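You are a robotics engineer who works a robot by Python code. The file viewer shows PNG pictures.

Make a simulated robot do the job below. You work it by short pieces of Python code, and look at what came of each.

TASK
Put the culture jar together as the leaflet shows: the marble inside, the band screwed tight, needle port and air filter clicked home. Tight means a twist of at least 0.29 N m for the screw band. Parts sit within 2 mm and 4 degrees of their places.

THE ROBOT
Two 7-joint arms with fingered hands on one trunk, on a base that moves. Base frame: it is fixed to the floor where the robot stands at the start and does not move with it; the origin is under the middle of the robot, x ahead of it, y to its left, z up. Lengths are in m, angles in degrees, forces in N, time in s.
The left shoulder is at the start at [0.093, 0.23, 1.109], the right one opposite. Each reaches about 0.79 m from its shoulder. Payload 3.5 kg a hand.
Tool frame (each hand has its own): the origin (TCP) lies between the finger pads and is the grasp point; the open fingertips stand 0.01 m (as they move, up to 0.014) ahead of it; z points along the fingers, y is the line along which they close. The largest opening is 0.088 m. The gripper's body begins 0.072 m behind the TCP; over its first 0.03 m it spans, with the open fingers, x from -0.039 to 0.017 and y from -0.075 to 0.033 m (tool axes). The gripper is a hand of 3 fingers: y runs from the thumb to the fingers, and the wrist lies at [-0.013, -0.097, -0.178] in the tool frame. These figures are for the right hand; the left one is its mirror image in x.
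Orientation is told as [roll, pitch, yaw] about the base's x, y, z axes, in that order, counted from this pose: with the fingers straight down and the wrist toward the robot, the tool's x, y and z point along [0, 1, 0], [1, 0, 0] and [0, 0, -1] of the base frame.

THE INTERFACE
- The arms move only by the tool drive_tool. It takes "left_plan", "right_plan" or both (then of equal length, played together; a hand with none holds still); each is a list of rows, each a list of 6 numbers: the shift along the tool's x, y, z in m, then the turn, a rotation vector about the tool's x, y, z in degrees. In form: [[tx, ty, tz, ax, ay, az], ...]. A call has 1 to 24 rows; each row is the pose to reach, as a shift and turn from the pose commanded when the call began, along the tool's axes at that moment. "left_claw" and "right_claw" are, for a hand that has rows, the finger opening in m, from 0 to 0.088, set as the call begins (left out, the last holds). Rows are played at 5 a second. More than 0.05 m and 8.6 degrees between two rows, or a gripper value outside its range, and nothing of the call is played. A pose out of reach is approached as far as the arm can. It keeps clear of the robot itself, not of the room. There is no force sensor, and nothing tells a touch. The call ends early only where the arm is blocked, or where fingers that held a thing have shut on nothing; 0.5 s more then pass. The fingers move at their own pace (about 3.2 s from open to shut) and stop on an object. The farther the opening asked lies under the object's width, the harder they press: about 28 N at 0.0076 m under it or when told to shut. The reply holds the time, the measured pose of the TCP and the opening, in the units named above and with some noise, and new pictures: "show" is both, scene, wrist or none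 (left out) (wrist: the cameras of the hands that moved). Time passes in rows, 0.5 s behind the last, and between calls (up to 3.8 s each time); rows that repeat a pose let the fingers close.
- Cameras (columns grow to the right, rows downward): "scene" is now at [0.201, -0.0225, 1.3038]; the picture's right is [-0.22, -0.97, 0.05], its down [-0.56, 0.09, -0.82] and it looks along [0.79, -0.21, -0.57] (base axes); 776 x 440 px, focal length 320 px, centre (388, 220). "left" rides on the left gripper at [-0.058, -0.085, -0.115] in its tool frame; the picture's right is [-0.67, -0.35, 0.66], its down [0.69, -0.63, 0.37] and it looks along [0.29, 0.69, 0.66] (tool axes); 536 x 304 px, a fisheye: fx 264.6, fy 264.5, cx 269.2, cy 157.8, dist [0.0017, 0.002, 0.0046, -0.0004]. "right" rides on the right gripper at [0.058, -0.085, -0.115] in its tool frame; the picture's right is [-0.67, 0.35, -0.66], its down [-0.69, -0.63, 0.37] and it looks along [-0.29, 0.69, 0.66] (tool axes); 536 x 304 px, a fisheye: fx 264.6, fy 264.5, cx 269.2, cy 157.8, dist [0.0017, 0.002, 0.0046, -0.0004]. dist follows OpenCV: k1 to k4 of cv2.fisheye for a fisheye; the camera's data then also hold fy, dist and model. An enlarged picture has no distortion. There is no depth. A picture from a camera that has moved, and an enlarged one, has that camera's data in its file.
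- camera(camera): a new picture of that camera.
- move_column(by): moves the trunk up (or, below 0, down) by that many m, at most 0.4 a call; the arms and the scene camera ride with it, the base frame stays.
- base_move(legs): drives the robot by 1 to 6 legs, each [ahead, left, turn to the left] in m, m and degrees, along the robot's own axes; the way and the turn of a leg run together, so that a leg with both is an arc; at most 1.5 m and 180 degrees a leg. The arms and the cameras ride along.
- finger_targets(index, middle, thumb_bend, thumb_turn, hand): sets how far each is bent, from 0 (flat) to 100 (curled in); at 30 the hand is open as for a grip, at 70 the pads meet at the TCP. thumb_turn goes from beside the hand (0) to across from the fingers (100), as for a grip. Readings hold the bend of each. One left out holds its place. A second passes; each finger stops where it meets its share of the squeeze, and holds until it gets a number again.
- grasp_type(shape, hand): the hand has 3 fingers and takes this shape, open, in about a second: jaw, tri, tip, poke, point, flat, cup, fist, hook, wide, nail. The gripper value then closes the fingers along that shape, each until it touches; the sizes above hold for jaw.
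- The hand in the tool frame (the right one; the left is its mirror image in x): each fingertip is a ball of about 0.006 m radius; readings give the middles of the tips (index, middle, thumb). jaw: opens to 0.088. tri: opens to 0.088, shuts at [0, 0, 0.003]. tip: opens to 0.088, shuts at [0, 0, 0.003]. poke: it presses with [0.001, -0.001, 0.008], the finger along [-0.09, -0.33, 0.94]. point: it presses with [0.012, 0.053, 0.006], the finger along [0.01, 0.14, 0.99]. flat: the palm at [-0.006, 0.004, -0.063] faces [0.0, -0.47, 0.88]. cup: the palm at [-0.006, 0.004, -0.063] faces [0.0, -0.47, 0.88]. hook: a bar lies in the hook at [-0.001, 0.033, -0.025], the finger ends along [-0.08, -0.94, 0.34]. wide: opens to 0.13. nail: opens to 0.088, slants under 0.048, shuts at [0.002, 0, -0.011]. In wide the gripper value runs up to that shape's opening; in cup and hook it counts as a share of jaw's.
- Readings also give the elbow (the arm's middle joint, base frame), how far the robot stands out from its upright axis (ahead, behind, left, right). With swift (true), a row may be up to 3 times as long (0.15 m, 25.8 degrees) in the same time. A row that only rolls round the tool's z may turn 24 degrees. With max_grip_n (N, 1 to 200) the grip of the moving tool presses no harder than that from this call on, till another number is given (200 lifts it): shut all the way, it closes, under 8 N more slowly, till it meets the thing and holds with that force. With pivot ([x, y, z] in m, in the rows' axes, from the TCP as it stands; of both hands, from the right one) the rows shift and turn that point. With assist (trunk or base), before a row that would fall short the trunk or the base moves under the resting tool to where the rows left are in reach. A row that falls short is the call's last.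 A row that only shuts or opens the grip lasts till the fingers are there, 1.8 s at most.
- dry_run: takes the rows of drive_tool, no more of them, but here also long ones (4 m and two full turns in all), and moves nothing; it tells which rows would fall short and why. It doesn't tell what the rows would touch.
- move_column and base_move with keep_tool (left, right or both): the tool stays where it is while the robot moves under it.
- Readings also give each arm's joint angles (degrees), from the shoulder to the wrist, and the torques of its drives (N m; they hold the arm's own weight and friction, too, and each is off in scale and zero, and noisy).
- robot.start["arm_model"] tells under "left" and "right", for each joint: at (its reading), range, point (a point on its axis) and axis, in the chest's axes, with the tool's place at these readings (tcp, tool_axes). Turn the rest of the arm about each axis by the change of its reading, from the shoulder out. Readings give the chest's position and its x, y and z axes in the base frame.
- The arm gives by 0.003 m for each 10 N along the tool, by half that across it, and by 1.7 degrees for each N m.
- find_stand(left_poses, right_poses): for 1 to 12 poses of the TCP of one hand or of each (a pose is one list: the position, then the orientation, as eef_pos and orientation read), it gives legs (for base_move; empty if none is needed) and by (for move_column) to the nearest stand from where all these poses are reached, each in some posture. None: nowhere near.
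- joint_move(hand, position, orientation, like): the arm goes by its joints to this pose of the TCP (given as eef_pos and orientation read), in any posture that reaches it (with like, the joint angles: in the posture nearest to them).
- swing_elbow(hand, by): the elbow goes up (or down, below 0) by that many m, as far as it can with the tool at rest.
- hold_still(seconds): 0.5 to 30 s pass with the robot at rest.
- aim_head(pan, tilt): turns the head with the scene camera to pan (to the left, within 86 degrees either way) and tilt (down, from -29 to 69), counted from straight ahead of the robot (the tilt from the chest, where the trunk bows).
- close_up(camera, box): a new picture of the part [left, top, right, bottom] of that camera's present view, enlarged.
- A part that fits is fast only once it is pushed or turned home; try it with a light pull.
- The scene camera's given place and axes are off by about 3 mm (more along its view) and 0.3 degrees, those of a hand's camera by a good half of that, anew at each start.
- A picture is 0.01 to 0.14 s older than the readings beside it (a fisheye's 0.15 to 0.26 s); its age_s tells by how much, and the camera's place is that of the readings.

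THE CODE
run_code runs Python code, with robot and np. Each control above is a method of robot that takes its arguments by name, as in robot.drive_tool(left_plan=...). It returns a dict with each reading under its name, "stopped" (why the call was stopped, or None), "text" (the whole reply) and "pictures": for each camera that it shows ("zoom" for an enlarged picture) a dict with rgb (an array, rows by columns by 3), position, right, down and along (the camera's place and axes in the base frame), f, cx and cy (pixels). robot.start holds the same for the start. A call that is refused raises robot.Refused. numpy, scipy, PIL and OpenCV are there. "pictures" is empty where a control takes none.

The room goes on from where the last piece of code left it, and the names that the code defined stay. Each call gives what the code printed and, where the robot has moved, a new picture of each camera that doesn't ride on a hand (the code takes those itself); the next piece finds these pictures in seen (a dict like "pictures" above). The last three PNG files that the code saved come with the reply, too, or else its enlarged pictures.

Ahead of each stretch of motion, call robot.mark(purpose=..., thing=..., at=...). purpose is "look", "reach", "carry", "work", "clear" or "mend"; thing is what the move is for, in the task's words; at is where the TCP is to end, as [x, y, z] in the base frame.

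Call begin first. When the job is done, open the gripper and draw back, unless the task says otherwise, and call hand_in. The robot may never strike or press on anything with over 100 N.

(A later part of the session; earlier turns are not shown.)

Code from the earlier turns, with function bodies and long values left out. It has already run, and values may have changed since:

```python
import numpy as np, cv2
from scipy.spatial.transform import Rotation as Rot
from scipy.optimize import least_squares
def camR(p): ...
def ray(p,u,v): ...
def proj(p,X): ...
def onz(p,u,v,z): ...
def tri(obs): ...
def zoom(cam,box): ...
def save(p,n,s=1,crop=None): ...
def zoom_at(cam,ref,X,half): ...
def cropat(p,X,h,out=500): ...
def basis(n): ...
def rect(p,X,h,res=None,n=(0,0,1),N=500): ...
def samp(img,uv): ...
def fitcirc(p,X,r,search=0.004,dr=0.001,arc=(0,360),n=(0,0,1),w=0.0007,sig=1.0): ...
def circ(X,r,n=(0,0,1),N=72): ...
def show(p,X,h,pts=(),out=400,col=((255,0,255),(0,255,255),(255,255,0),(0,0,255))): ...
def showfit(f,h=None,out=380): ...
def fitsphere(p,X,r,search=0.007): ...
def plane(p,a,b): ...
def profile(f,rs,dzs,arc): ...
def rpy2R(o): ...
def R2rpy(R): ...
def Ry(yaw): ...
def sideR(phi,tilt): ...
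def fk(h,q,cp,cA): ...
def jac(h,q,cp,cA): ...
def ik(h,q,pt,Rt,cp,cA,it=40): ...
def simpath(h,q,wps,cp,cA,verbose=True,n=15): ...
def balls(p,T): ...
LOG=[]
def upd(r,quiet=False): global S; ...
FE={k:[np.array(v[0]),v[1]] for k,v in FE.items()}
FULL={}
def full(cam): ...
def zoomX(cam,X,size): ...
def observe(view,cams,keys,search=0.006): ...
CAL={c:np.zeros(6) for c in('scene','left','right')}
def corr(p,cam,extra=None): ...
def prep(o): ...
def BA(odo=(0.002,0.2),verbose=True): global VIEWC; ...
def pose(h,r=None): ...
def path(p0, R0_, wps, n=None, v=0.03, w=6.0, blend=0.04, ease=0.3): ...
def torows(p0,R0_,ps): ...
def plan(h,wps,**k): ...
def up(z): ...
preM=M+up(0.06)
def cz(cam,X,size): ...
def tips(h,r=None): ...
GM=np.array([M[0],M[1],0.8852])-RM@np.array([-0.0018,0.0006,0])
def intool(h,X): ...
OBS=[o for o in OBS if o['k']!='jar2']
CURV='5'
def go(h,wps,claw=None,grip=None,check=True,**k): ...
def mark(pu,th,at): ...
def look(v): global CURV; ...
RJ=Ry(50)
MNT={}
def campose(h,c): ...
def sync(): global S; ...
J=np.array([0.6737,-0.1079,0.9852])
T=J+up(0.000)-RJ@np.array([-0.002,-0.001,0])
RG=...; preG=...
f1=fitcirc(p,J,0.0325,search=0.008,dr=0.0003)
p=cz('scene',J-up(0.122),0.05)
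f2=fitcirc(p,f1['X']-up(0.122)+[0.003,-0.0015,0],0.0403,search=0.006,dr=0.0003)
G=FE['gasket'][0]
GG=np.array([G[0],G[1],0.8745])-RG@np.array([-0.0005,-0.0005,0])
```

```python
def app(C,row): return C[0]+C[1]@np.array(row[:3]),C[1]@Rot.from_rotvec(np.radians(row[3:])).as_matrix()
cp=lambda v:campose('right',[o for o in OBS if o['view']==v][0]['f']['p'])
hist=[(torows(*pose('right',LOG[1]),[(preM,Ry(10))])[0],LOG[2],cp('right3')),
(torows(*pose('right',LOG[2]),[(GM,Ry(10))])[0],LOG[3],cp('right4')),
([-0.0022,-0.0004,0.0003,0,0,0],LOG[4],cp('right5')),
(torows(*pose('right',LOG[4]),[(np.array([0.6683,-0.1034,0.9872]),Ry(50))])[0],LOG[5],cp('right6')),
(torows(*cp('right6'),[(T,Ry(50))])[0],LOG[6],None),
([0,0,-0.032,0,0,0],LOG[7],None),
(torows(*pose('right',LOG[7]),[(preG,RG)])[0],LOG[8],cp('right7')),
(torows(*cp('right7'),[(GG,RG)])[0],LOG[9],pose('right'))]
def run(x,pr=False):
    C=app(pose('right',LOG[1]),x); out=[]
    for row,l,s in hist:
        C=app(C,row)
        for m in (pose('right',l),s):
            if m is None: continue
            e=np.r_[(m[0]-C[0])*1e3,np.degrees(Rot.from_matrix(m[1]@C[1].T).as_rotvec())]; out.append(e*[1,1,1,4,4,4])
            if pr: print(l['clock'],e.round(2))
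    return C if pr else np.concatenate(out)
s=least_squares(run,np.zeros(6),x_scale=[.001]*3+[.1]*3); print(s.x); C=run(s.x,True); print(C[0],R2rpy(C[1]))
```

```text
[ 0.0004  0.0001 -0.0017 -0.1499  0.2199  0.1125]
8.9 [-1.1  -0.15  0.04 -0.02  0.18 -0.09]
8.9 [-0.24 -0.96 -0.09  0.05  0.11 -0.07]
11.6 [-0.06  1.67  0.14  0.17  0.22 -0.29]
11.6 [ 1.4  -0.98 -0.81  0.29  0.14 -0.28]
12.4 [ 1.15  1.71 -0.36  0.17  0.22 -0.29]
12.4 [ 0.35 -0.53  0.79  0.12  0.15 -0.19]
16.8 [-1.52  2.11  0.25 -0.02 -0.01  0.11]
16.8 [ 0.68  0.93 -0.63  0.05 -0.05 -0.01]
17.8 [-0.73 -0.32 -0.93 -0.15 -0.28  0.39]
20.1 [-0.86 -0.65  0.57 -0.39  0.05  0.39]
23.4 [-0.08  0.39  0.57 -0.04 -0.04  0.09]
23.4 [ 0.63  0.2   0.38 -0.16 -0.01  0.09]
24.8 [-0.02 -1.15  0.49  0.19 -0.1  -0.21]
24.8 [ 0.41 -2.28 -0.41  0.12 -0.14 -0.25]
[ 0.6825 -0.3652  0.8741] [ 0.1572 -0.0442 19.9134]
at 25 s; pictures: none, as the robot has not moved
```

```python
a=observe('8',['scene','left','right'],['port','ftop','gasket','lidred','lidgreen','band'],0.008)
BA(odo=(0.0005,0.05))
for v,c in VIEWC.items():
    R=[o for o in OBS if o['view']==v][0]['R']; print(v,(R@c[:3]*1e3).round(2),np.degrees(R@c[3:]).round(2))
print(intool('right',FE['gasket'][0]))
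```

```text
scene port [ 0.5923 -0.3141  0.8843] 0.0096 0.93 4858.7
scene ftop [ 0.5787 -0.3573  0.9045] 0.0041 0.94 5123.8
scene gasket [ 0.681  -0.372   0.8722] 0.0246 0.99 3585.3
scene lidred [ 0.7414 -0.2523  0.8718] 0.0086 1.0 5123.8
scene lidgreen [ 0.7638 -0.2658  0.8718] 0.0058 1.0 5123.8
scene band [0.8583 0.0245 0.8807] 0.0279 0.98 2905.2
left port [ 0.5951 -0.3085  0.8843] 0.0095 0.62 1339.5
left ftop [ 0.5817 -0.3504  0.9045] 0.0041 0.95 1531.7
left gasket [ 0.6832 -0.3662  0.8722] 0.0243 0.88 1516.9
left lidred [ 0.7435 -0.2478  0.8718] 0.0085 1.0 1999.5
left lidgreen [ 0.7659 -0.2612  0.8718] 0.0057 1.0 1999.5
left band [0.8612 0.028  0.8807] 0.0279 0.96 1012.7
right port [ 0.5933 -0.3115  0.8843] 0.0093 0.85 525.5
right ftop [ 0.5801 -0.3536  0.9045] 0.004 0.89 537.8
right gasket [ 0.6807 -0.3675  0.8722] 0.0241 0.71 994.3
right lidred [ 0.7398 -0.2498  0.8718] 0.0084 1.0 1886.4
right lidgreen [ 0.762  -0.2629  0.8718] 0.0057 1.0 1999.5
scene [-0.1  -0.14  0.59] [-0.06 -0.51 -0.02] sd [0.57 0.67 0.55]
left [-0.08 -0.32 -1.69] [-0.17 -0.18 -0.19] sd [0.48 0.55 0.53]
right [ 0.14 -1.81 -0.11] [0.07 0.09 0.07] sd [0.52 0.51 0.59]
band [0.8594 0.0299 0.8808] 0.02789 sd [0.74 0.51 0.6 ]
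ftop [ 0.5815 -0.3516  0.9047] 0.00407 sd [0.67 0.44 0.5 ]
gasket [ 0.683  -0.3658  0.8724] 0.02441 sd [0.7  0.46 0.5 ]
jar [ 0.6296 -0.0325  0.9855] 0.02888 sd [0.66 0.38 0.55]
lid [ 0.7537 -0.2531  0.8717] 0.03248 sd [0.72 0.46 0.52]
lidgreen [ 0.7654 -0.26    0.8719] 0.00573 sd [0.7  0.45 0.48]
lidred [ 0.743  -0.2467  0.8718] 0.00851 sd [0.69 0.44 0.48]
marble [ 0.5689 -0.3949  0.8823] 0.00779 sd [0.73 0.54 0.63]
port [ 0.5948 -0.3088  0.8845] 0.00949 sd [0.66 0.43 0.51]
odo [0.1478 0.4632] 0.02437500790901269 cost 107.47017633681665 n 152 rms 0.14698331167719628 worst [('right4', 'marble', np.float64(0.42)), ('scene4', 'ftop', np.float64(0.4)), ('right8', 'port', np.float64(0.39))]
l [-0.08 -0.04  0.41] [-0.06 -0.1  -0.02]
left2 [ 0.31 -0.02 -0.32] [0.03 0.03 0.07]
left3 [-0.13  0.1  -0.06] [ 0.04 -0.01 -0.03]
left5 [-0.09  0.02 -0.1 ] [-0.01  0.01 -0.05]
left6 [-0.03 -0.06  0.1 ] [-0.   -0.02 -0.  ]
left7 [ 0.02 -0.07 -0.02] [-0.    0.    0.01]
left8 [ 0.02 -0.04 -0.04] [-0.    0.    0.01]
r [-0.1   0.    0.17] [ 0.04 -0.05 -0.02]
right2 [ 0.2   0.35 -1.03] [ 0.03  0.05 -0.04]
right3 [ 0.05 -0.31 -0.17] [-0.07  0.05 -0.02]
right4 [-0.43  0.12  0.17] [-0.    0.01  0.06]
right5 [-0.18 -0.07 -0.13] [ 0.    0.04 -0.01]
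right6 [0.02 0.11 0.22] [ 0.05 -0.05  0.02]
right7 [ 0.11 -0.22  0.35] [-0.01 -0.03 -0.02]
right8 [0.4  0.44 0.15] [ 0.01 -0.01  0.02]
s0 [ 0.02 -0.07 -0.12] [0.   0.01 0.02]
s1 [ 0.09 -0.   -0.06] [ 0.01 -0.01  0.01]
scene2 [ 0.3   0.05 -0.3 ] [ 0.03 -0.    0.06]
scene3 [-0.18  0.06  0.12] [ 0.   -0.   -0.02]
scene4 [-0.25  0.1   0.29] [-0.03 -0.04 -0.04]
scene5 [-0.06 -0.03  0.09] [-0.01  0.01 -0.01]
scene6 [ 0.02 -0.01 -0.  ] [0.01 0.01 0.  ]
scene7 [ 0.05 -0.02 -0.01] [ 0.01  0.01 -0.  ]
scene8 [ 0.04 -0.04 -0.  ] [-0.    0.01 -0.01]
[0.0016 0.0006 0.0013]
at 25 s; pictures: 312_zoom.png, 313_zoom.png, 314_zoom.png
```

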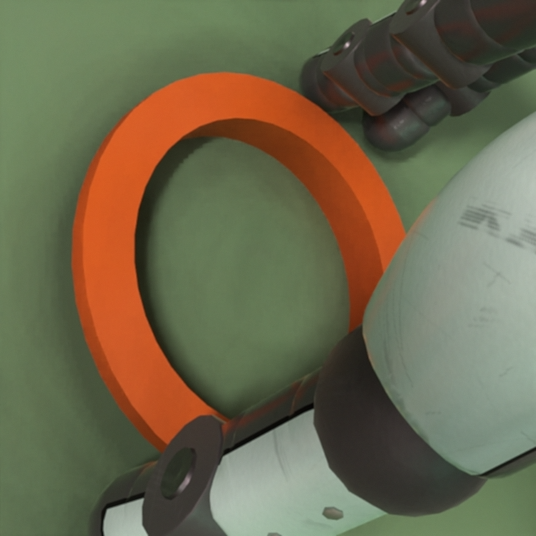

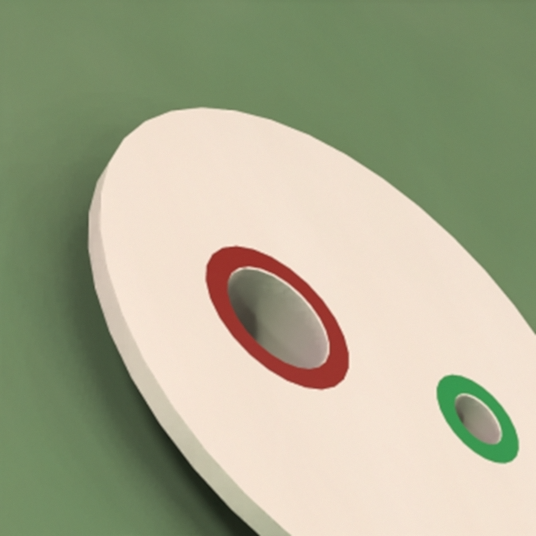

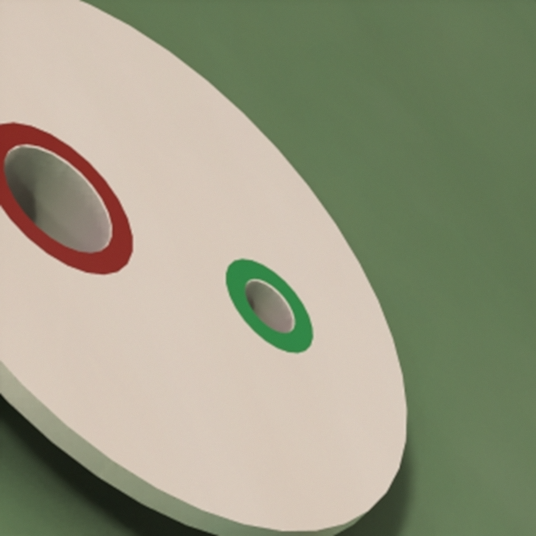

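```python
CMD={'right':C}
def drive(rows,claw=None,grip=None,quiet=False,**kw):
    a=dict(right_plan=[[float(x) for x in r] for r in rows],**kw)
    if claw is not None: a['right_claw']=float(claw)
    if grip is not None: a['max_grip_n']=grip
    r=upd(robot.drive_tool(**a),quiet); CMD['right']=app(CMD['right'],rows[-1]); LOG[-1]['rows']=rows; LOG[-1]['cmd']=CMD['right']
    m=pose('right'); C=CMD['right']; print('  cmd',C[0],R2rpy(C[1]).round(2),'meas-cmd',((m[0]-C[0])*1e3).round(1),np.degrees(Rot.from_matrix(m[1]@C[1].T).as_rotvec()).round(2),'STOPPED '+r['stopped'] if r['stopped'] else '')
    return r
def mv(wps,claw=None,grip=None,quiet=False,hold=0,**k):
    C=CMD['right']; ps=path(C[0],C[1],wps,**k); rows=torows(*C,ps); rows+=[rows[-1]]*hold
    d=robot.dry_run(right_plan=rows)
    if 'every row is in reach' not in d['text']: print(d['text']); raise RuntimeError('out of reach')
    return drive(rows,claw,grip,quiet)
def state():
    sync(); m=pose('right'); C=CMD['right']; print('settled',m[0],R2rpy(m[1]).round(2),'meas-cmd',((m[0]-C[0])*1e3).round(1)); print(robot.dry_run(left_plan=[[0]*6],right_plan=[[0]*6])['text'])
mark('reach','gasket',GG)
r=drive([[0.0008,0.0003,-0.0006,0,0,0]]*3,claw=0.0,grip=5)
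```

```text
t 25.9 stopped: None
left [0.672, -0.1051, 0.9138] [-63.0, 0.2, 0.0] w 0.078 q [73.7, 19.4, -66.0, 103.3, 26.8, -60.4, 147.4] elb [0.5589, 0.3443, 0.9503] 
   tips [[-0.0056, 0.0459, 0.0032], [0.0085, 0.0411, 0.0041], [-0.0009, -0.0501, 0.0005]] tau [12.7, -0.01, 5.52, 2.44, -0.19, 0.22, 0.02]
right [0.6816, -0.3645, 0.8747] [0.2, -0.2, 19.7] w 0.062 q [67.2, 109.3, -76.1, 104.0, 124.6, -34.1, -9.9] elb [0.3246, -0.4247, 1.1668] 
   tips [[0.0046, 0.0358, 0.0031], [-0.0098, 0.037, 0.0026], [0.0004, -0.0378, 0.0031]] tau [6.68, 8.92, 5.32, -1.36, 0.04, 0.26, 0.05]
{"right joints allow a turn about the tool's z of": [0.0, -80.0]}
  cmd [ 0.6825 -0.3643  0.8747] [ 0.16 -0.04 19.91] meas-cmd [-0.9 -0.2 -0. ] [ 0.09 -0.13 -0.21]
at 26 s; pictures: scene
```

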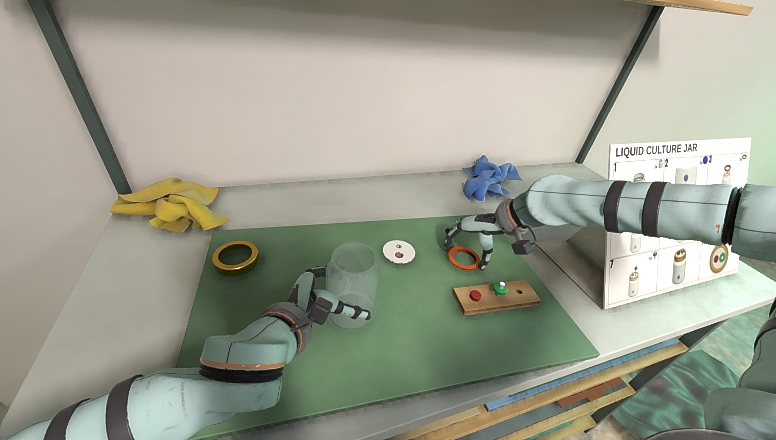

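```python
look('9'); state(); G=FE['gasket'][0]
save(np.hstack([show(cz(c,G,0.05),G+up(0.005),h,[circ(G,0.0324)],520) for c,h in(('scene',0.06),('left',0.085),('right',0.055))]),'a.png')
```

```text
settled [ 0.6827 -0.366   0.8761] [ 0.2  -0.16 19.69] meas-cmd [ 0.1 -1.7  1.4]
every row is in reach
left fingertips at the last pose, as now bent (base frame): [[0.718, -0.112, 0.916], [0.713, -0.106, 0.903], [0.622, -0.108, 0.913]]
right fingertips at the last pose, as now bent (base frame): [[0.714, -0.347, 0.872], [0.72, -0.361, 0.872], [0.647, -0.377, 0.872]]
at 26 s; pictures: scene, a.png
```

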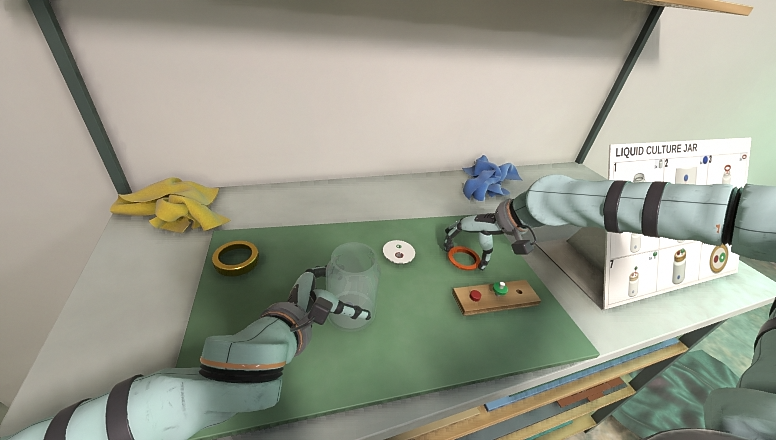

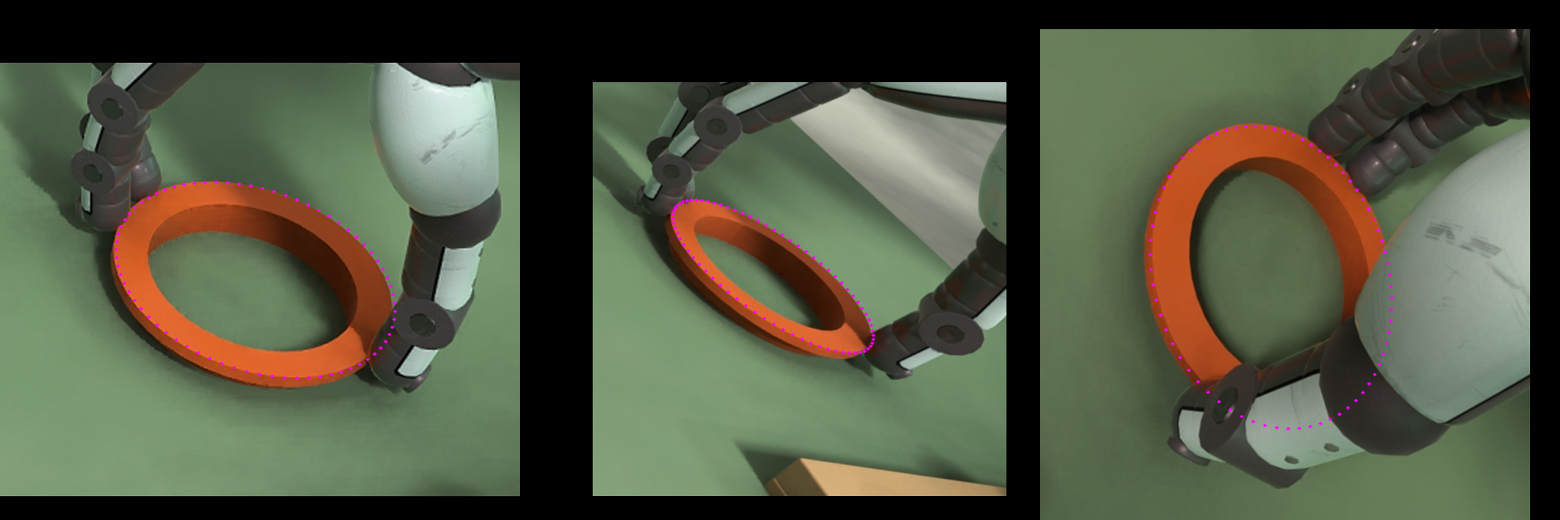

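```python
J=np.array([0.6696,-0.1077,0.9853]); RJ=Ry(55); p0=CMD['right'][0]
T=J+up(0.020)-RJ@np.array([-0.001,-0.0003,0])
mark('carry','gasket',J+up(0.006))
r=mv([(p0+up(0.07),Ry(23)),(np.array([0.672,-0.19,1.03]),Ry(46)),(T+up(0.025),RJ),(T,RJ)],blend=0.035,n=18)
```

```text
t 26.9 stopped: stopped in row 4 (right hand): the held thing left the tool; the commanded pose is now the measured one
left [0.672, -0.1051, 0.9138] [-63.0, 0.1, 0.0] w 0.078 q [73.7, 19.4, -66.0, 103.3, 26.8, -60.3, 147.4] elb [0.5569, 0.3452, 0.9509] 
   tips [[-0.0056, 0.0459, 0.0032], [0.0085, 0.0411, 0.0041], [-0.0009, -0.0501, 0.0005]] tau [12.65, -0.04, 5.44, 2.46, -0.07, 0.25, 0.0]
right [0.6815, -0.3647, 0.9067] [0.0, 0.5, 21.6] w 0.0396 q [69.5, 111.2, -73.3, 103.7, 129.0, -41.2, -10.1] elb [0.3182, -0.4229, 1.176] 
   tips [[0.005, 0.0246, 0.0038], [-0.0085, 0.0269, 0.0029], [0.0003, -0.0258, 0.0019]] tau [7.21, 8.99, 5.73, -1.82, 0.19, 0.25, 0.02]
{"right joints allow a turn about the tool's z of": [110.0, -70.0], 'stopped in row 4 (right hand)': 'the held thing left the tool; the commanded pose is now the measured one'}
  cmd [ 0.669  -0.1069  1.0053] [ 0.  0. 55.] meas-cmd [  12.5 -257.8  -98.6] [ -0.31   0.4  -33.4 ] STOPPED stopped in row 4 (right hand): the held thing left the tool; the commanded pose is now the measured one
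at 27 s; pictures: scene
```

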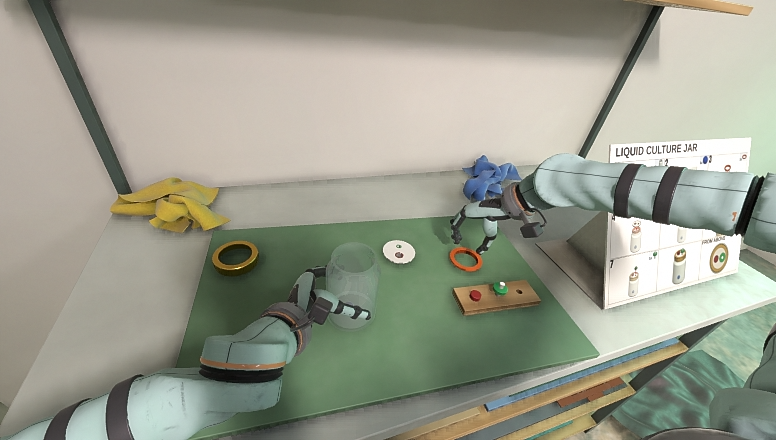

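```python
look('10'); state()
def views(X,size=0.05,hs=(0.055,0.07,0.055),ov=(),out=520):
    P={c:cz(c,X,size) for c in CAL}
    return P,np.hstack([show(P[c],X,h,ov,out) for c,h in zip(CAL,hs) if P[c] is not None])
p,R=pose('right'); Gh=p+R@np.array([-0.001,-0.0003,0.003])
PV,im=views(J+up(0.008),ov=[circ(J,0.0325),circ(Gh,0.0324)]); save(im,'a.png')
```

```text
settled [ 0.6833 -0.3647  0.9067] [ 0.15  0.46 21.5 ] meas-cmd [  14.3 -257.8  -98.6]
every row is in reach
left fingertips at the last pose, as now bent (base frame): [[0.719, -0.112, 0.916], [0.713, -0.106, 0.903], [0.623, -0.108, 0.913]]
right fingertips at the last pose, as now bent (base frame): [[0.687, -0.356, 0.903], [0.693, -0.369, 0.903], [0.671, -0.367, 0.904]]
at 28 s; pictures: scene, a.png
```

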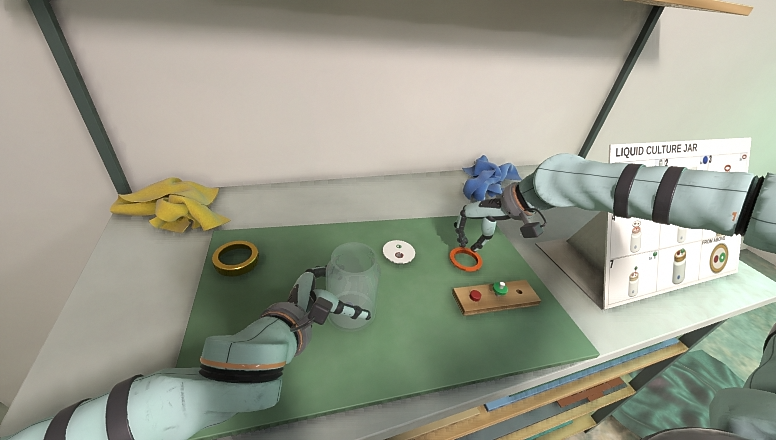

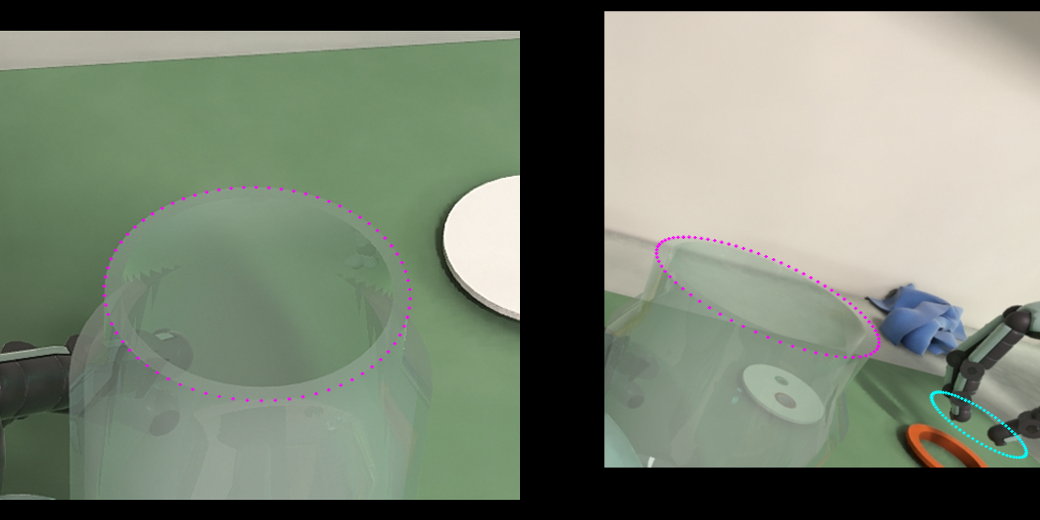

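```python
CMD['right']=(np.array([0.6828,-0.3647,0.9067]),rpy2R([0.1,0.48,21.55]))
FE['gasket2']=[FE['gasket'][0].copy(),FE['gasket'][1]]
a=observe('10',['scene','left','right'],['port','ftop','gasket2','lidred','lidgreen','band'],0.009); save(a,'b.png')
BA(odo=(0.0005,0.05))
G=FE['gasket2'][0]
PV,im=views(G+up(0.012),hs=(0.06,0.085,0.055),ov=[circ(G,0.0324),circ(G-up(0.003),0.0324),circ(G-up(0.009),0.0244)]); save(im,'a.png')
```

```text
scene port [ 0.5922 -0.314   0.8845] 0.0096 0.93 4858.7
scene ftop [ 0.5786 -0.3571  0.9047] 0.0041 0.94 5123.8
scene gasket2 [ 0.6773 -0.3727  0.8724] 0.0246 1.0 3585.3
scene lidred [ 0.7413 -0.2523  0.8718] 0.0086 1.0 5123.8
scene lidgreen [ 0.7637 -0.2658  0.8719] 0.0058 1.0 5123.8
scene band [0.8582 0.0245 0.8808] 0.0279 0.99 2911.2
left port [ 0.5952 -0.3081  0.8845] 0.0095 0.63 1339.5
left ftop [ 0.5817 -0.3498  0.9047] 0.0041 0.95 1533.8
left gasket2 [ 0.6796 -0.3665  0.8724] 0.0243 0.93 1516.9
left lidred [ 0.7435 -0.2477  0.8718] 0.0085 1.0 1999.5
left lidgreen [ 0.7658 -0.2611  0.8719] 0.0057 0.98 1999.5
left band [0.8611 0.028  0.8808] 0.0279 0.97 1012.7
right port [ 0.5944 -0.3107  0.8845] 0.0094 0.79 698.7
right ftop [ 0.5813 -0.353   0.9047] 0.004 0.9 720.2
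right gasket2 [ 0.6785 -0.3677  0.8724] 0.0242 0.87 1123.3
right lidred [ 0.7413 -0.249   0.8718] 0.0084 1.0 1999.5
right lidgreen [ 0.7634 -0.2622  0.8719] 0.0057 1.0 1999.5
scene [-0.14 -0.19  0.58] [-0.06 -0.51 -0.02] sd [0.56 0.66 0.54]
left [-0.13 -0.35 -1.71] [-0.16 -0.19 -0.18] sd [0.47 0.55 0.51]
right [ 0.08 -1.87 -0.24] [0.07 0.09 0.07] sd [0.51 0.5  0.58]
band [0.8594 0.03   0.8809] 0.02789 sd [0.72 0.5  0.59]
ftop [ 0.5816 -0.3515  0.9047] 0.00407 sd [0.66 0.44 0.49]
gasket [ 0.683  -0.3657  0.8723] 0.02442 sd [0.69 0.45 0.5 ]
gasket2 [ 0.6796 -0.3662  0.8724] 0.02439 sd [0.7  0.48 0.53]
jar [ 0.6296 -0.0324  0.9856] 0.02888 sd [0.64 0.37 0.54]
lid [ 0.7537 -0.253   0.8717] 0.03249 sd [0.7  0.45 0.52]
lidgreen [ 0.7654 -0.2599  0.8719] 0.00573 sd [0.68 0.44 0.48]
lidred [ 0.743  -0.2466  0.8719] 0.00852 sd [0.67 0.43 0.48]
marble [ 0.5689 -0.3948  0.8823] 0.00779 sd [0.73 0.53 0.62]
port [ 0.5948 -0.3087  0.8845] 0.00949 sd [0.65 0.43 0.5 ]
odo [0.1459 0.4349] 0.02478591956410222 cost 112.570042283252 n 169 rms 0.142766242975846 worst [('scene4', 'ftop', np.float64(0.42)), ('right4', 'marble', np.float64(0.4)), ('left5', 'ftop', np.float64(0.39))]
at 28 s; pictures: b.png, a.png
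```

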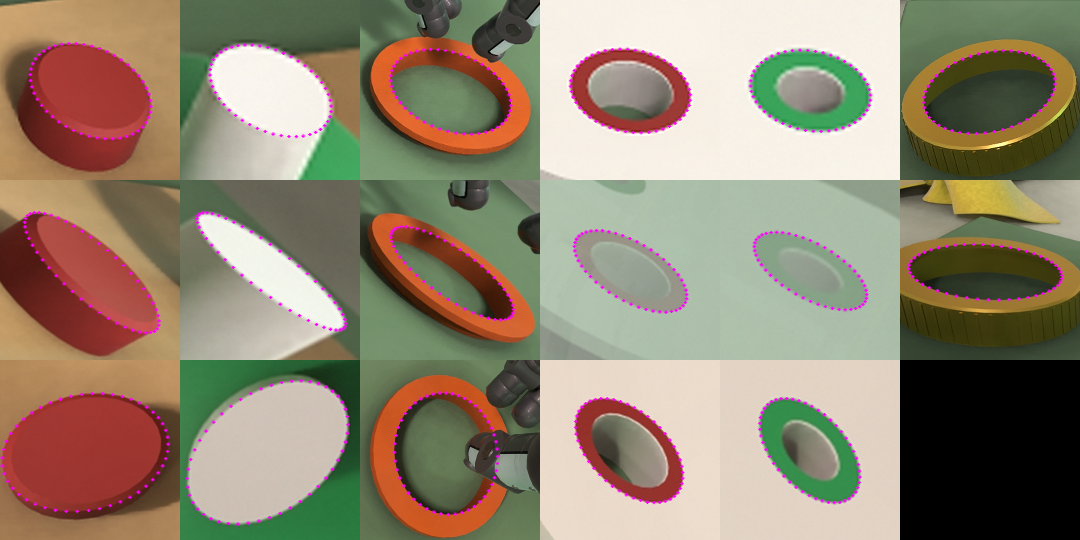

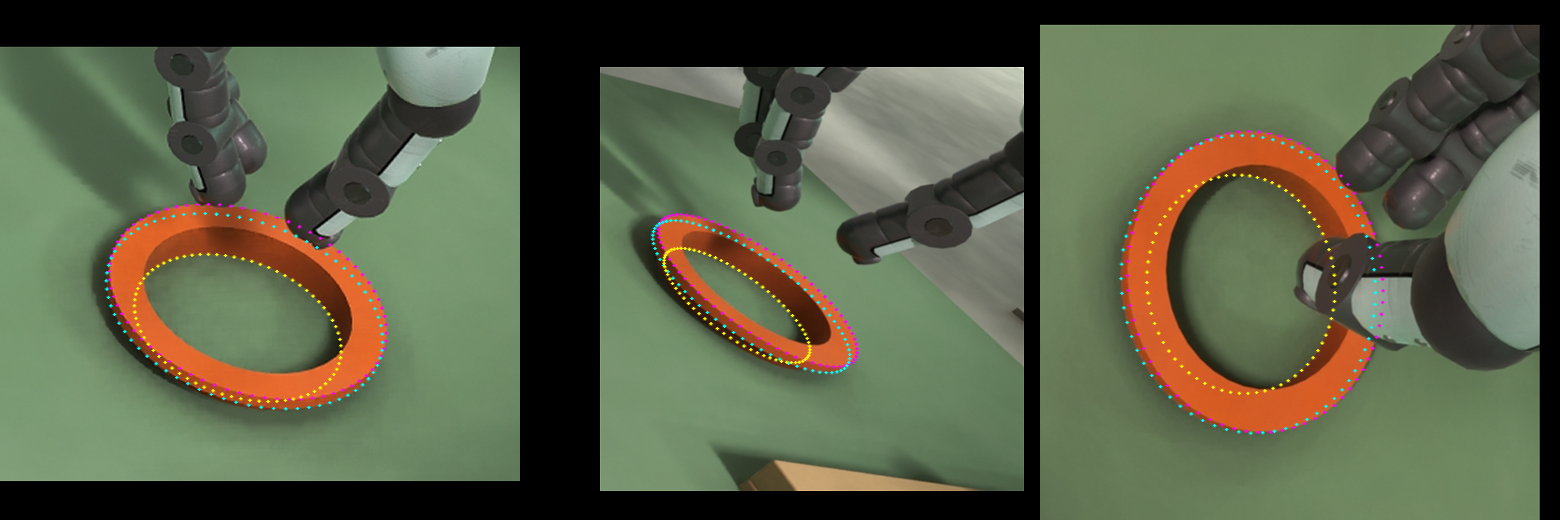

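```python
RGp=Ry(20)@Rot.from_euler('x',-0.9,degrees=True).as_matrix()
GG=np.array([G[0],G[1],0.8724])-RG@np.array([-0.001,-0.0005,0])
C=CMD['right']; full_row=np.array(torows(*C,[(GG,RGp)])[0])
fr=list(np.linspace(0.03,0.55,12))+[0.68,0.82,0.94,1.0]
mark('mend','gasket',GG); r=drive([full_row*f for f in fr],claw=0.077)
```

```text
t 31.5 stopped: None
left [0.6715, -0.1051, 0.9139] [-63.0, 0.1, -0.1] w 0.0777 q [73.7, 19.4, -66.0, 103.4, 26.8, -60.3, 147.4] elb [0.5558, 0.3438, 0.9524] 
   tips [[-0.0045, 0.0456, 0.0038], [0.0085, 0.0411, 0.0041], [0.0004, -0.0492, 0.0016]] tau [12.64, 1.42, 6.19, 1.59, -0.48, 0.01, 0.06]
right [0.6791, -0.3649, 0.874] [0.2, -0.8, 20.1] w 0.0781 q [65.8, 110.0, -75.6, 104.9, 125.6, -32.2, -12.1] elb [0.3253, -0.4253, 1.1684] 
   tips [[0.0051, 0.0436, 0.0037], [-0.0097, 0.044, 0.0041], [-0.0007, -0.0444, 0.0032]] tau [6.5, 9.53, 5.31, -1.4, 0.0, 0.33, 0.05]
{"right joints allow a turn about the tool's z of": [0.0, -80.0]}
  cmd [ 0.6798 -0.3651  0.8724] [-0.  -0.9 20. ] meas-cmd [-0.7  0.2  1.6] [0.15 0.16 0.1 ]
at 32 s; pictures: scene
```

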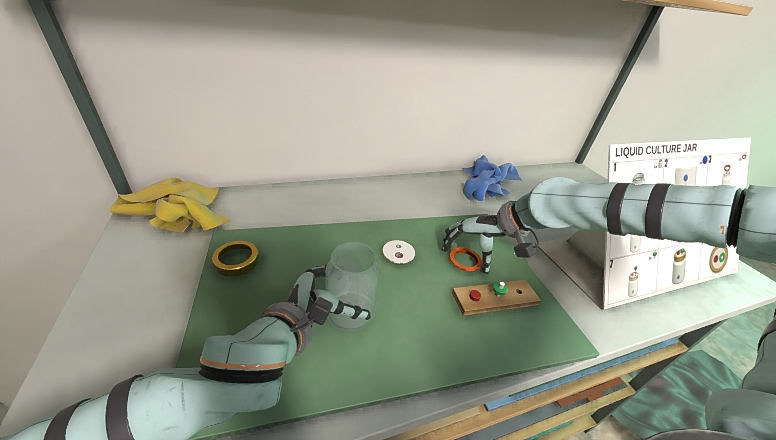

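```python
look('11'); state(); tr=tips('right'); print(tr)
def tipviews(X,ov=()):
    tr=tips('right'); ims=[]
    for c,Y,h in(('left',tr[:2].mean(0),0.03),('left',tr[2],0.04),('scene',tr[:2].mean(0),0.02),('scene',tr[2],0.02)):
        p=cz(c,Y,0.022); ims.append(show(p,Y,h,balls(p,tr)+list(ov),390))
    return np.hstack(ims)
PV,im=views(G+up(0.005),hs=(0.06,0.085,0.055),ov=[circ(G,0.0324)]); save(np.vstack([im,tipviews(G)]),'a.png')
```

```text
settled [ 0.6798 -0.3652  0.8729] [ 0.25 -0.8  20.01] meas-cmd [ 0.  -0.1  0.5]
every row is in reach
left fingertips at the last pose, as now bent (base frame): [[0.719, -0.111, 0.915], [0.713, -0.106, 0.903], [0.624, -0.109, 0.912]]
right fingertips at the last pose, as now bent (base frame): [[0.718, -0.345, 0.87], [0.723, -0.358, 0.87], [0.636, -0.38, 0.869]]
[[ 0.719  -0.3454  0.8698]
 [ 0.7245 -0.3592  0.8693]
 [ 0.6383 -0.381   0.869 ]]
at 32 s; pictures: scene, a.png
```

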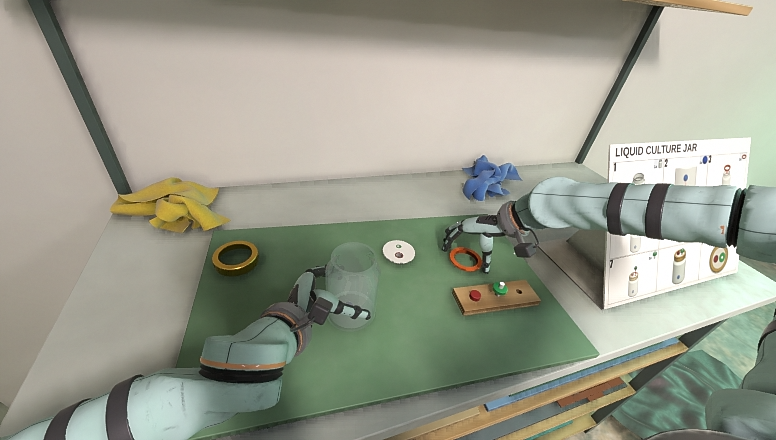

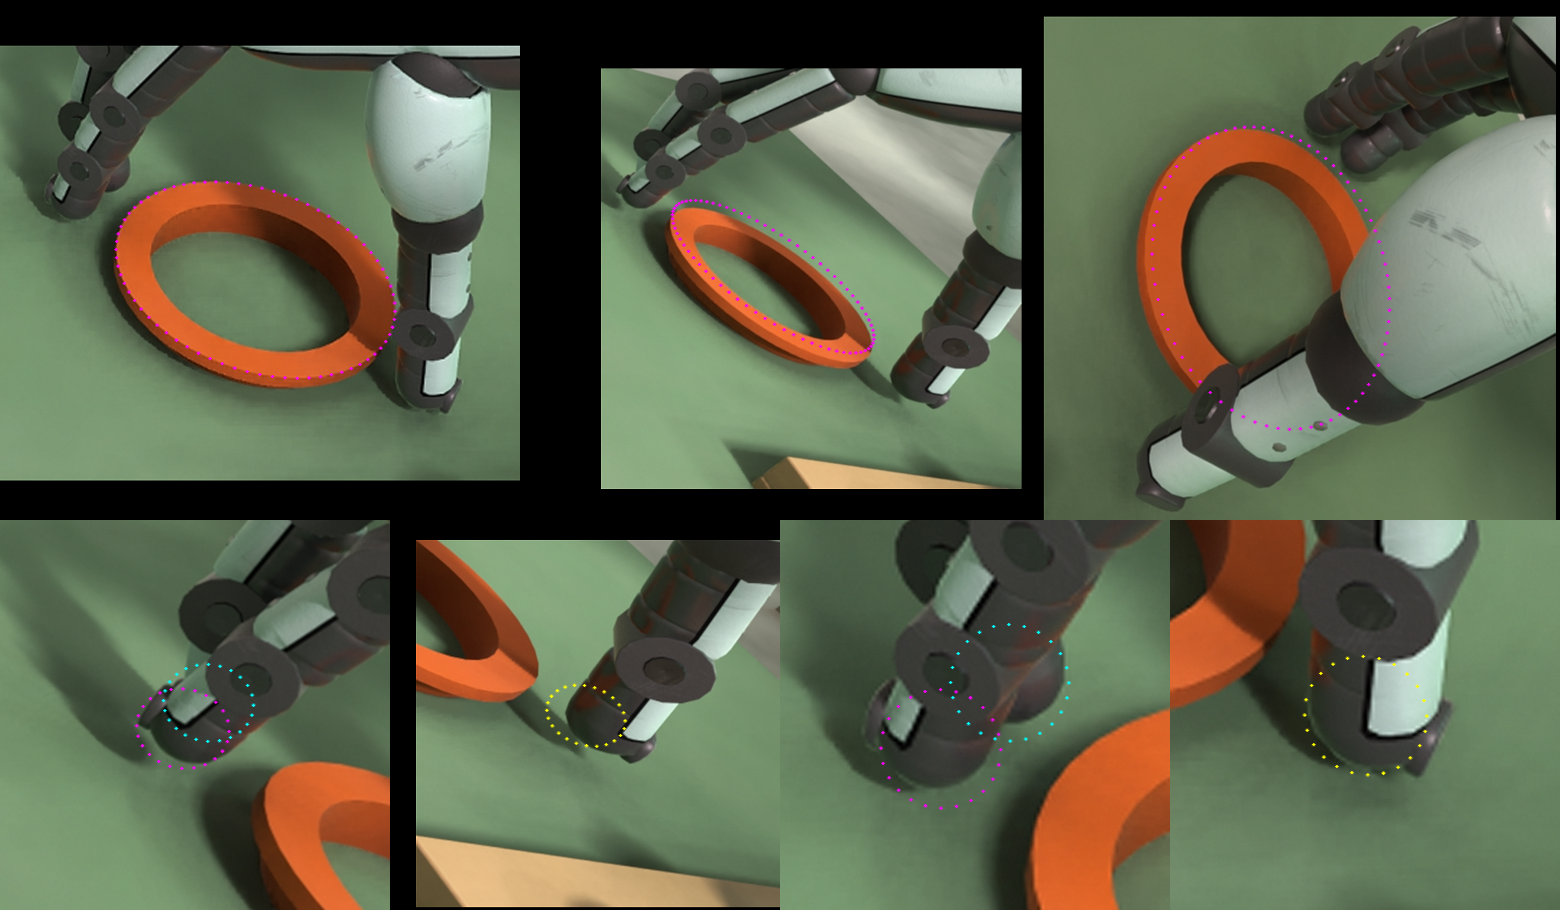

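```python
LM=['port','ftop','gasket2','lidred','lidgreen','band']
def localize(cams=('scene','left','right'),keys=None,sp=0.0005,sr=0.25,search=0.005,verbose=True):
    for cam in cams:
        VIEWC.pop(cam+CURV,None); ob=[]
        for k in keys or LM:
            X,r=FE[k]
            try:
                p=cz(cam,X,r+0.012)
                if p is None: continue
                f=fitcirc(p,X,r,search=search if cam!='left' else 0.009,dr=0.0004)
            except Exception as e: continue
            if f['frac']>0.68: o=dict(f=f,k=k); prep(o); ob.append(o)
        if not ob: print(cam,'no landmarks'); continue
        R0_=ob[0]['R']; o0=ob[0]['o']
        piv=np.zeros(3) if cam=='scene' else MNT[cam][1].T@(np.array([-0.013 if cam=='right' else 0.013,-0.097,-0.178])-MNT[cam][0])
        toc=lambda x:np.r_[x[:3]+np.cross(x[3:],-piv),x[3:]]
        def res(x):
            c=CAL[cam]+toc(x); e=[]
            for o in ob:
                L=Rot.from_rotvec(c[3:]).inv().apply(o['R'].T@(FE[o['k']][0]-o['o'])-c[:3]); D=np.linalg.norm(L); e+=list((L-o['d']*D)/0.0002)+[(o['ang']*D-FE[o['k']][1])/0.0001]
            return np.r_[e,x[:3]/sp,x[3:]/np.radians(sr if cam!='scene' else 0.1)]
        s=least_squares(res,np.zeros(6),x_scale=0.001,loss='soft_l1',f_scale=2); VIEWC[cam+CURV]=toc(s.x)
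        if verbose: print(cam,[o['k'] for o in ob],'d',(R0_@toc(s.x)[:3]*1e3).round(2),np.degrees(R0_@s.x[3:]).round(2),'cost',round(s.cost,1))
def truepose(h='right'):
    c=FULL[h]; v=VIEWC.get(h+CURV,np.zeros(6)); R=camR(c); Rc=R@Rot.from_rotvec(v[3:]).as_matrix(); Rt=Rc@MNT[h][1].T
    return c['position']+R@v[:3]-Rt@MNT[h][0],Rt
localize(); tp=truepose(); print(tp[0],R2rpy(tp[1]))
tr=tips('right')
PP={}
ims=[]
for c,i,h in(('left',0,0.015),('scene',0,0.012),('left',2,0.022),('scene',2,0.012)):
    p=cz(c,tr[i],0.015); PP[c,i]=p; ims.append(show(p,tr[i],h,balls(p,tr[[i]])+[np.array([[tr[i][0],tr[i][1],0.8634]])],390))
PV,im=views(G+up(0.005),hs=(0.06,0.085,0.055),ov=[circ(G,0.0324)]); save(np.vstack([im,np.hstack(ims)]),'a.png')
```

```text
scene ['port', 'ftop', 'gasket2', 'lidred', 'lidgreen', 'band'] d [ 0.11 -0.1  -0.1 ] [-0.    0.01  0.01] cost 1.2
left ['ftop', 'gasket2', 'lidred', 'lidgreen', 'band'] d [ 0.95 -1.42  0.67] [-0.17 -0.17  0.07] cost 8.3
right ['port', 'ftop', 'gasket2', 'lidred', 'lidgreen'] d [-0.05 -0.56  1.89] [ 0.04 -0.07  0.03] cost 7.4
[ 0.6799 -0.3656  0.8749] [ 0.2554 -0.8844 20.039 ]
at 32 s; pictures: a.png
```

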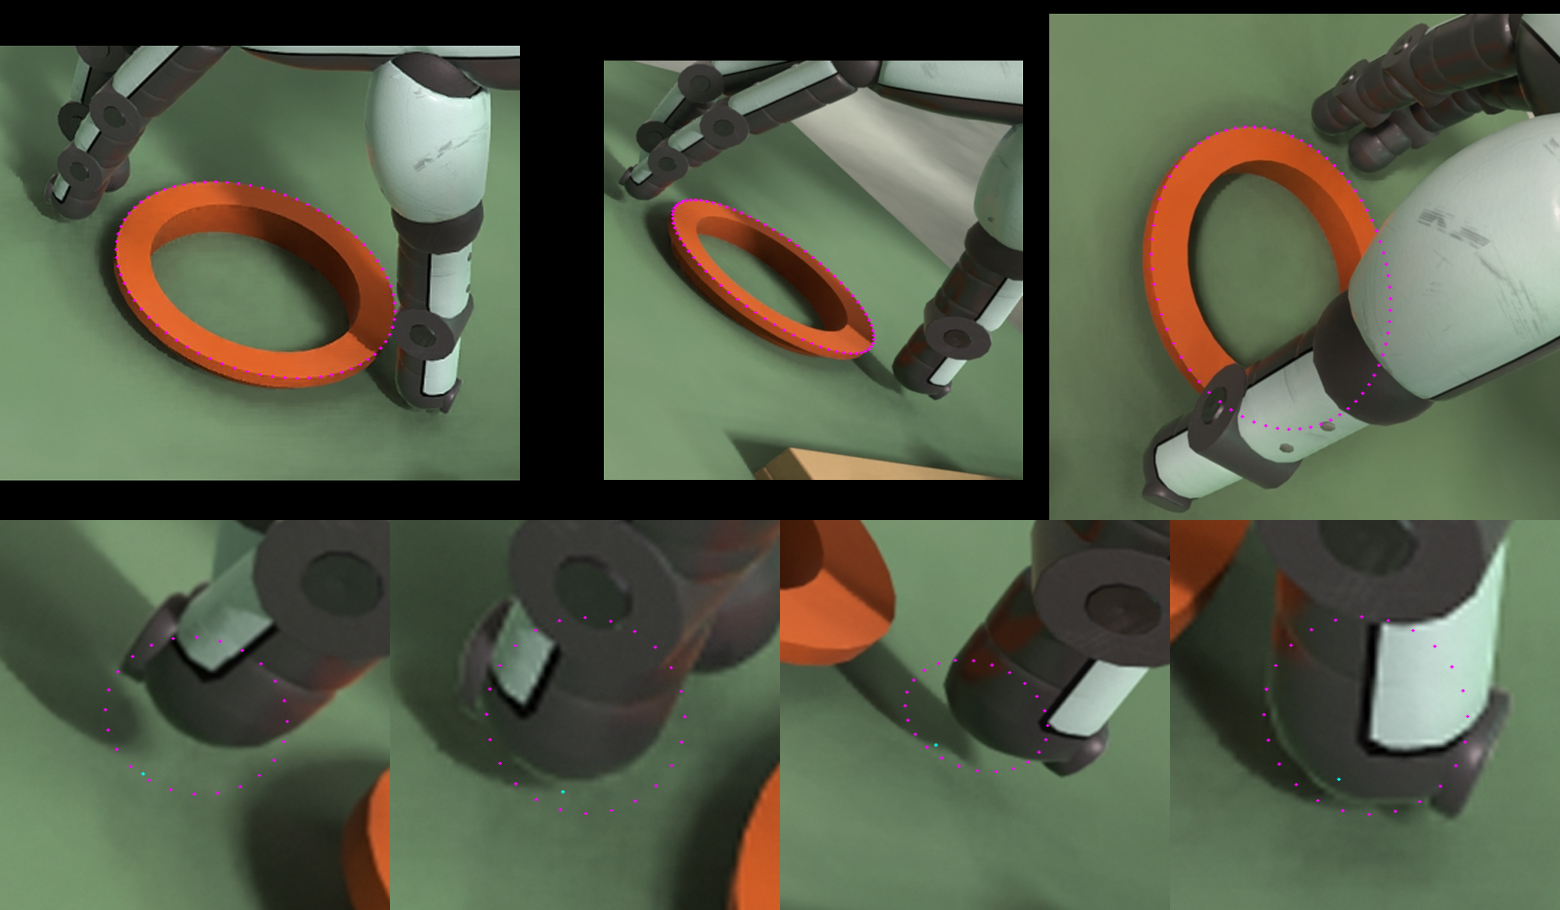

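```python
for v in('left5','left6','left7','left8','left10'):
    p=[o for o in OBS if o['view']==v][0]['f']['p']; t=campose('left',p); print(v,p['position'],t[0],R2rpy(t[1]),p['age_s'])
p=FULL['left']; t=campose('left',p); print('now',p['position'],t[0],R2rpy(t[1]),p['age_s']); t=truepose('left'); print('true',t[0],R2rpy(t[1]))
print(FULL['right']['age_s'],FULL['scene']['age_s'])
a=zoomX('left',G,0.05); print(a['position'],a['age_s'])
```

```text
left5 [ 0.5892 -0.0295  1.0179] [ 0.6744 -0.1056  0.9152] [-63.1617   0.0232  -0.0621] 0.251
left6 [ 0.5889 -0.0299  1.0176] [ 0.6742 -0.106   0.915 ] [-63.1556  -0.0033  -0.0146] 0.257
left7 [ 0.589  -0.03    1.0178] [ 0.6744 -0.1061  0.9153] [-63.1448  -0.0868  -0.0224] 0.231
left8 [ 0.589  -0.03    1.0178] [ 0.6744 -0.1061  0.9153] [-63.1489  -0.0842  -0.0257] 0.233
left10 [ 0.589  -0.03    1.0178] [ 0.6744 -0.1061  0.9153] [-63.1502  -0.0862  -0.0257] 0.227
now [ 0.5872 -0.0281  1.0164] [ 0.6725 -0.1042  0.9138] [-63.0948  -0.0765  -0.1299] 0.248
true [ 0.6738 -0.1058  0.9149] [-63.2605  -0.2432  -0.0569]
0.192 0.127
[ 0.5872 -0.0281  1.0164] 0.248
at 32 s; pictures: 402_zoom.png
```

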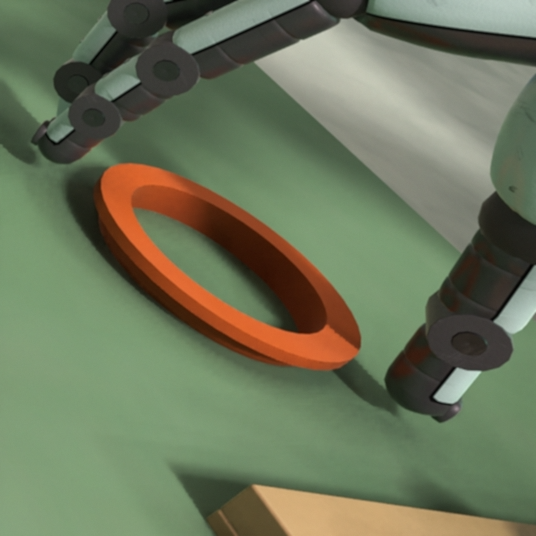

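```python
print(MNT['left'][0],MNT['right'][0]); print([l['clock'] for l in LOG])
for v,i in(('2',0),('3',2),('4',3),('5',4),('6',5),('7',8),('8',9),('10',11)):
    for h in('left','right'):
        ob=[o for o in OBS if o['view']==h+v]
        if ob:
            t=campose(h,ob[0]['f']['p']); m=pose(h,LOG[i]); print(v,h,((t[0]-m[0])*1e3).round(1),np.degrees(Rot.from_matrix(t[1]@m[1].T).as_rotvec()).round(2))
for l in LOG:
    print(l['clock'],[((fk(h,l[h+'_joint angles'],l['chest position'],l['chest axes'])[0]-l[h+'_eef_pos'])*1e3).round(1) for h in('left','right')],[((fk(h,l[h+'_joint angles'],l['chest position'],l['chest axes'])[2][3]-l[h+'_elbow'])*1e3).round(1) for h in('left','right')])
```

```text
[-0.0572 -0.0853 -0.1142] [ 0.0594 -0.086  -0.1156]
[3.5, 4.4, 8.9, 11.6, 12.4, 16.8, 17.8, 20.1, 23.4, 24.8, 25.9, 26.9, 31.5]
2 left [ 0.7 -0.9 -0.3] [ 0.16 -0.19 -0.24]
2 right [1.8 0.  0. ] [ 0.06 -0.07  0.06]
3 left [1.6 0.8 1.3] [ 0.06 -0.16  0.06]
3 right [ 0.9 -0.8 -0.1] [ 0.08 -0.08  0.02]
4 right [ 1.5 -2.7 -1. ] [ 0.11 -0.08  0.01]
5 left [1.9 0.8 2.1] [-0.06 -0.18 -0.06]
5 right [-0.8 -2.2  1.1] [-0.05 -0.07  0.1 ]
6 left [2.  0.5 1.9] [-0.06 -0.2  -0.01]
6 right [ 2.2 -1.2 -0.9] [ 0.06 -0.04 -0.13]
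7 left [ 2.4 -1.   1.5] [-0.14 -0.19 -0.02]
7 right [ 0.7 -0.2 -0.2] [-0.12  0.02 -0.  ]
8 left [ 2.4 -1.   1.5] [-0.15 -0.18 -0.03]
8 right [ 0.4 -1.1 -0.9] [-0.07 -0.04 -0.03]
10 left [ 2.4 -1.   1.5] [-0.15 -0.19 -0.03]
10 right [ 1.8 -0.  -0. ] [ 0.15  0.02 -0.1 ]
3.5 [array([-3. , -0.6,  1.3]), array([-2.2,  0.5,  2.8])] [array([ 1.3,  0.4, -1.5]), array([ 1.9, -3. ,  1.2])]
4.4 [array([-3. ,  0.4,  0.4]), array([-1.8,  1.1,  2.1])] [array([ 2. , -0.5,  0.1]), array([-0.7, -1.1,  0.1])]
8.9 [array([-1.9,  1. ,  1.8]), array([-1.9,  0.2,  2.1])] [array([ 2. ,  0.4, -1.7]), array([ 0.2, -1.6, -0.9])]
11.6 [array([-0.8, -0. ,  2.4]), array([-1.9, -1.2,  2.2])] [array([-2.3,  0. , -1.1]), array([ 1.2, -2.7, -1.5])]
12.4 [array([-1.6, -0.6,  2.5]), array([-3.4, -1.9,  4. ])] [array([ 0.6, -3.1, -0.7]), array([-1. , -3.3, -0.9])]
16.8 [array([-0.9, -0.1,  2.5]), array([-0.8, -1.2,  1.9])] [array([ 2. , -1.4,  1.3]), array([ 0.6, -2.4,  0.8])]
17.8 [array([-2.4,  0.4,  2.2]), array([-3. ,  0.5,  2.9])] [array([ 0.6, -0.9,  1. ]), array([-1.6, -0.3,  1.7])]
20.1 [array([-2.6,  0.1,  3. ]), array([-3. ,  0.6,  1.9])] [array([ 0. , -1.3,  0.1]), array([ 0.3, -0.3,  0.3])]
23.4 [array([-1.7, -1.2,  1.5]), array([-3. , -0.4,  1.9])] [array([ 0.3, -1.2, -0.3]), array([ 0.6, -0.3, -1.1])]
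24.8 [array([-1.6, -1.1,  1.5]), array([-2. ,  0.9,  2.5])] [array([ 0.4, -1.1, -0.3]), array([ 0.9, -3. , -1.5])]
25.9 [array([-1. , -0.9,  1.2]), array([-1.8, -0. ,  2.8])] [array([ 0.3, -1.1, -0.3]), array([ 3.9, -2.2,  0.3])]
26.9 [array([-1.3, -0.9,  1.3]), array([-2.3,  0.8,  3.5])] [array([ 2.2, -1.9, -0.9]), array([ 2.8, -2.4, -0.9])]
31.5 [array([-1.7, -1.2,  1.7]), array([-2.7,  1.8,  2.3])] [array([ 3. , -0.6, -2.3]), array([-0.5, -1.5,  0.3])]
at 32 s; pictures: none, as the robot has not moved
```

```python
def fitball(p,X,r,dirn,half=75,search=0.005,dr=0.0006):
    n=p['position']-np.array(X); a,b,n=basis(n); a0=np.degrees(np.arctan2(np.dot(dirn,b),np.dot(dirn,a)))
    return fitcirc(p,X,r,search=search,dr=dr,n=n,arc=(a0-half,a0+half),w=0.0005)
def trif(fs): return tri([(f['p'],*f['uv']) for f in fs])
R=pose('right')[1]; ims=[]; TT={}
for i,dirn,r0 in((0,R@[0,-0.35,1],0.0054),(2,R@[0,0.9,0.7],0.006)):
    fs=[]
    for c in('left','scene','right'):
        if c=='right' and i==2: continue
        p=cz(c,tr[i],0.015); f=fitball(p,tr[i]+up(0.002),r0,dirn if c!='right' else R@[0,-0.5,1],half=75 if i==0 else 55,search=0.003); fs.append(f); ims.append(showfit(f,0.016,310)); print(i,c,f['r'],f['frac'])
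    TT[i]=trif(fs); print(TT[i],tr[i], 'left+scene',trif(fs[:2]))
save(np.hstack(ims),'a.png')
```

```text
0 left 0.005734714107765179 0.96
0 scene 0.005660551645110755 1.0
0 right 0.005845050276676819 0.9
(array([ 0.7183, -0.3437,  0.8743]), [0.0007, 0.0008, 0.0003]) [ 0.719  -0.3454  0.8698] left+scene (array([ 0.7171, -0.3413,  0.8759]), [0.0005, 0.0005])
2 left 0.007008703838429281 0.8648648648648649
2 scene 0.007248409503673553 0.35135135135135137
(array([ 0.6371, -0.3897,  0.8702]), [0.0012, 0.0012]) [ 0.6383 -0.381   0.869 ] left+scene (array([ 0.6371, -0.3897,  0.8702]), [0.0012, 0.0012])
at 32 s; pictures: a.png
```

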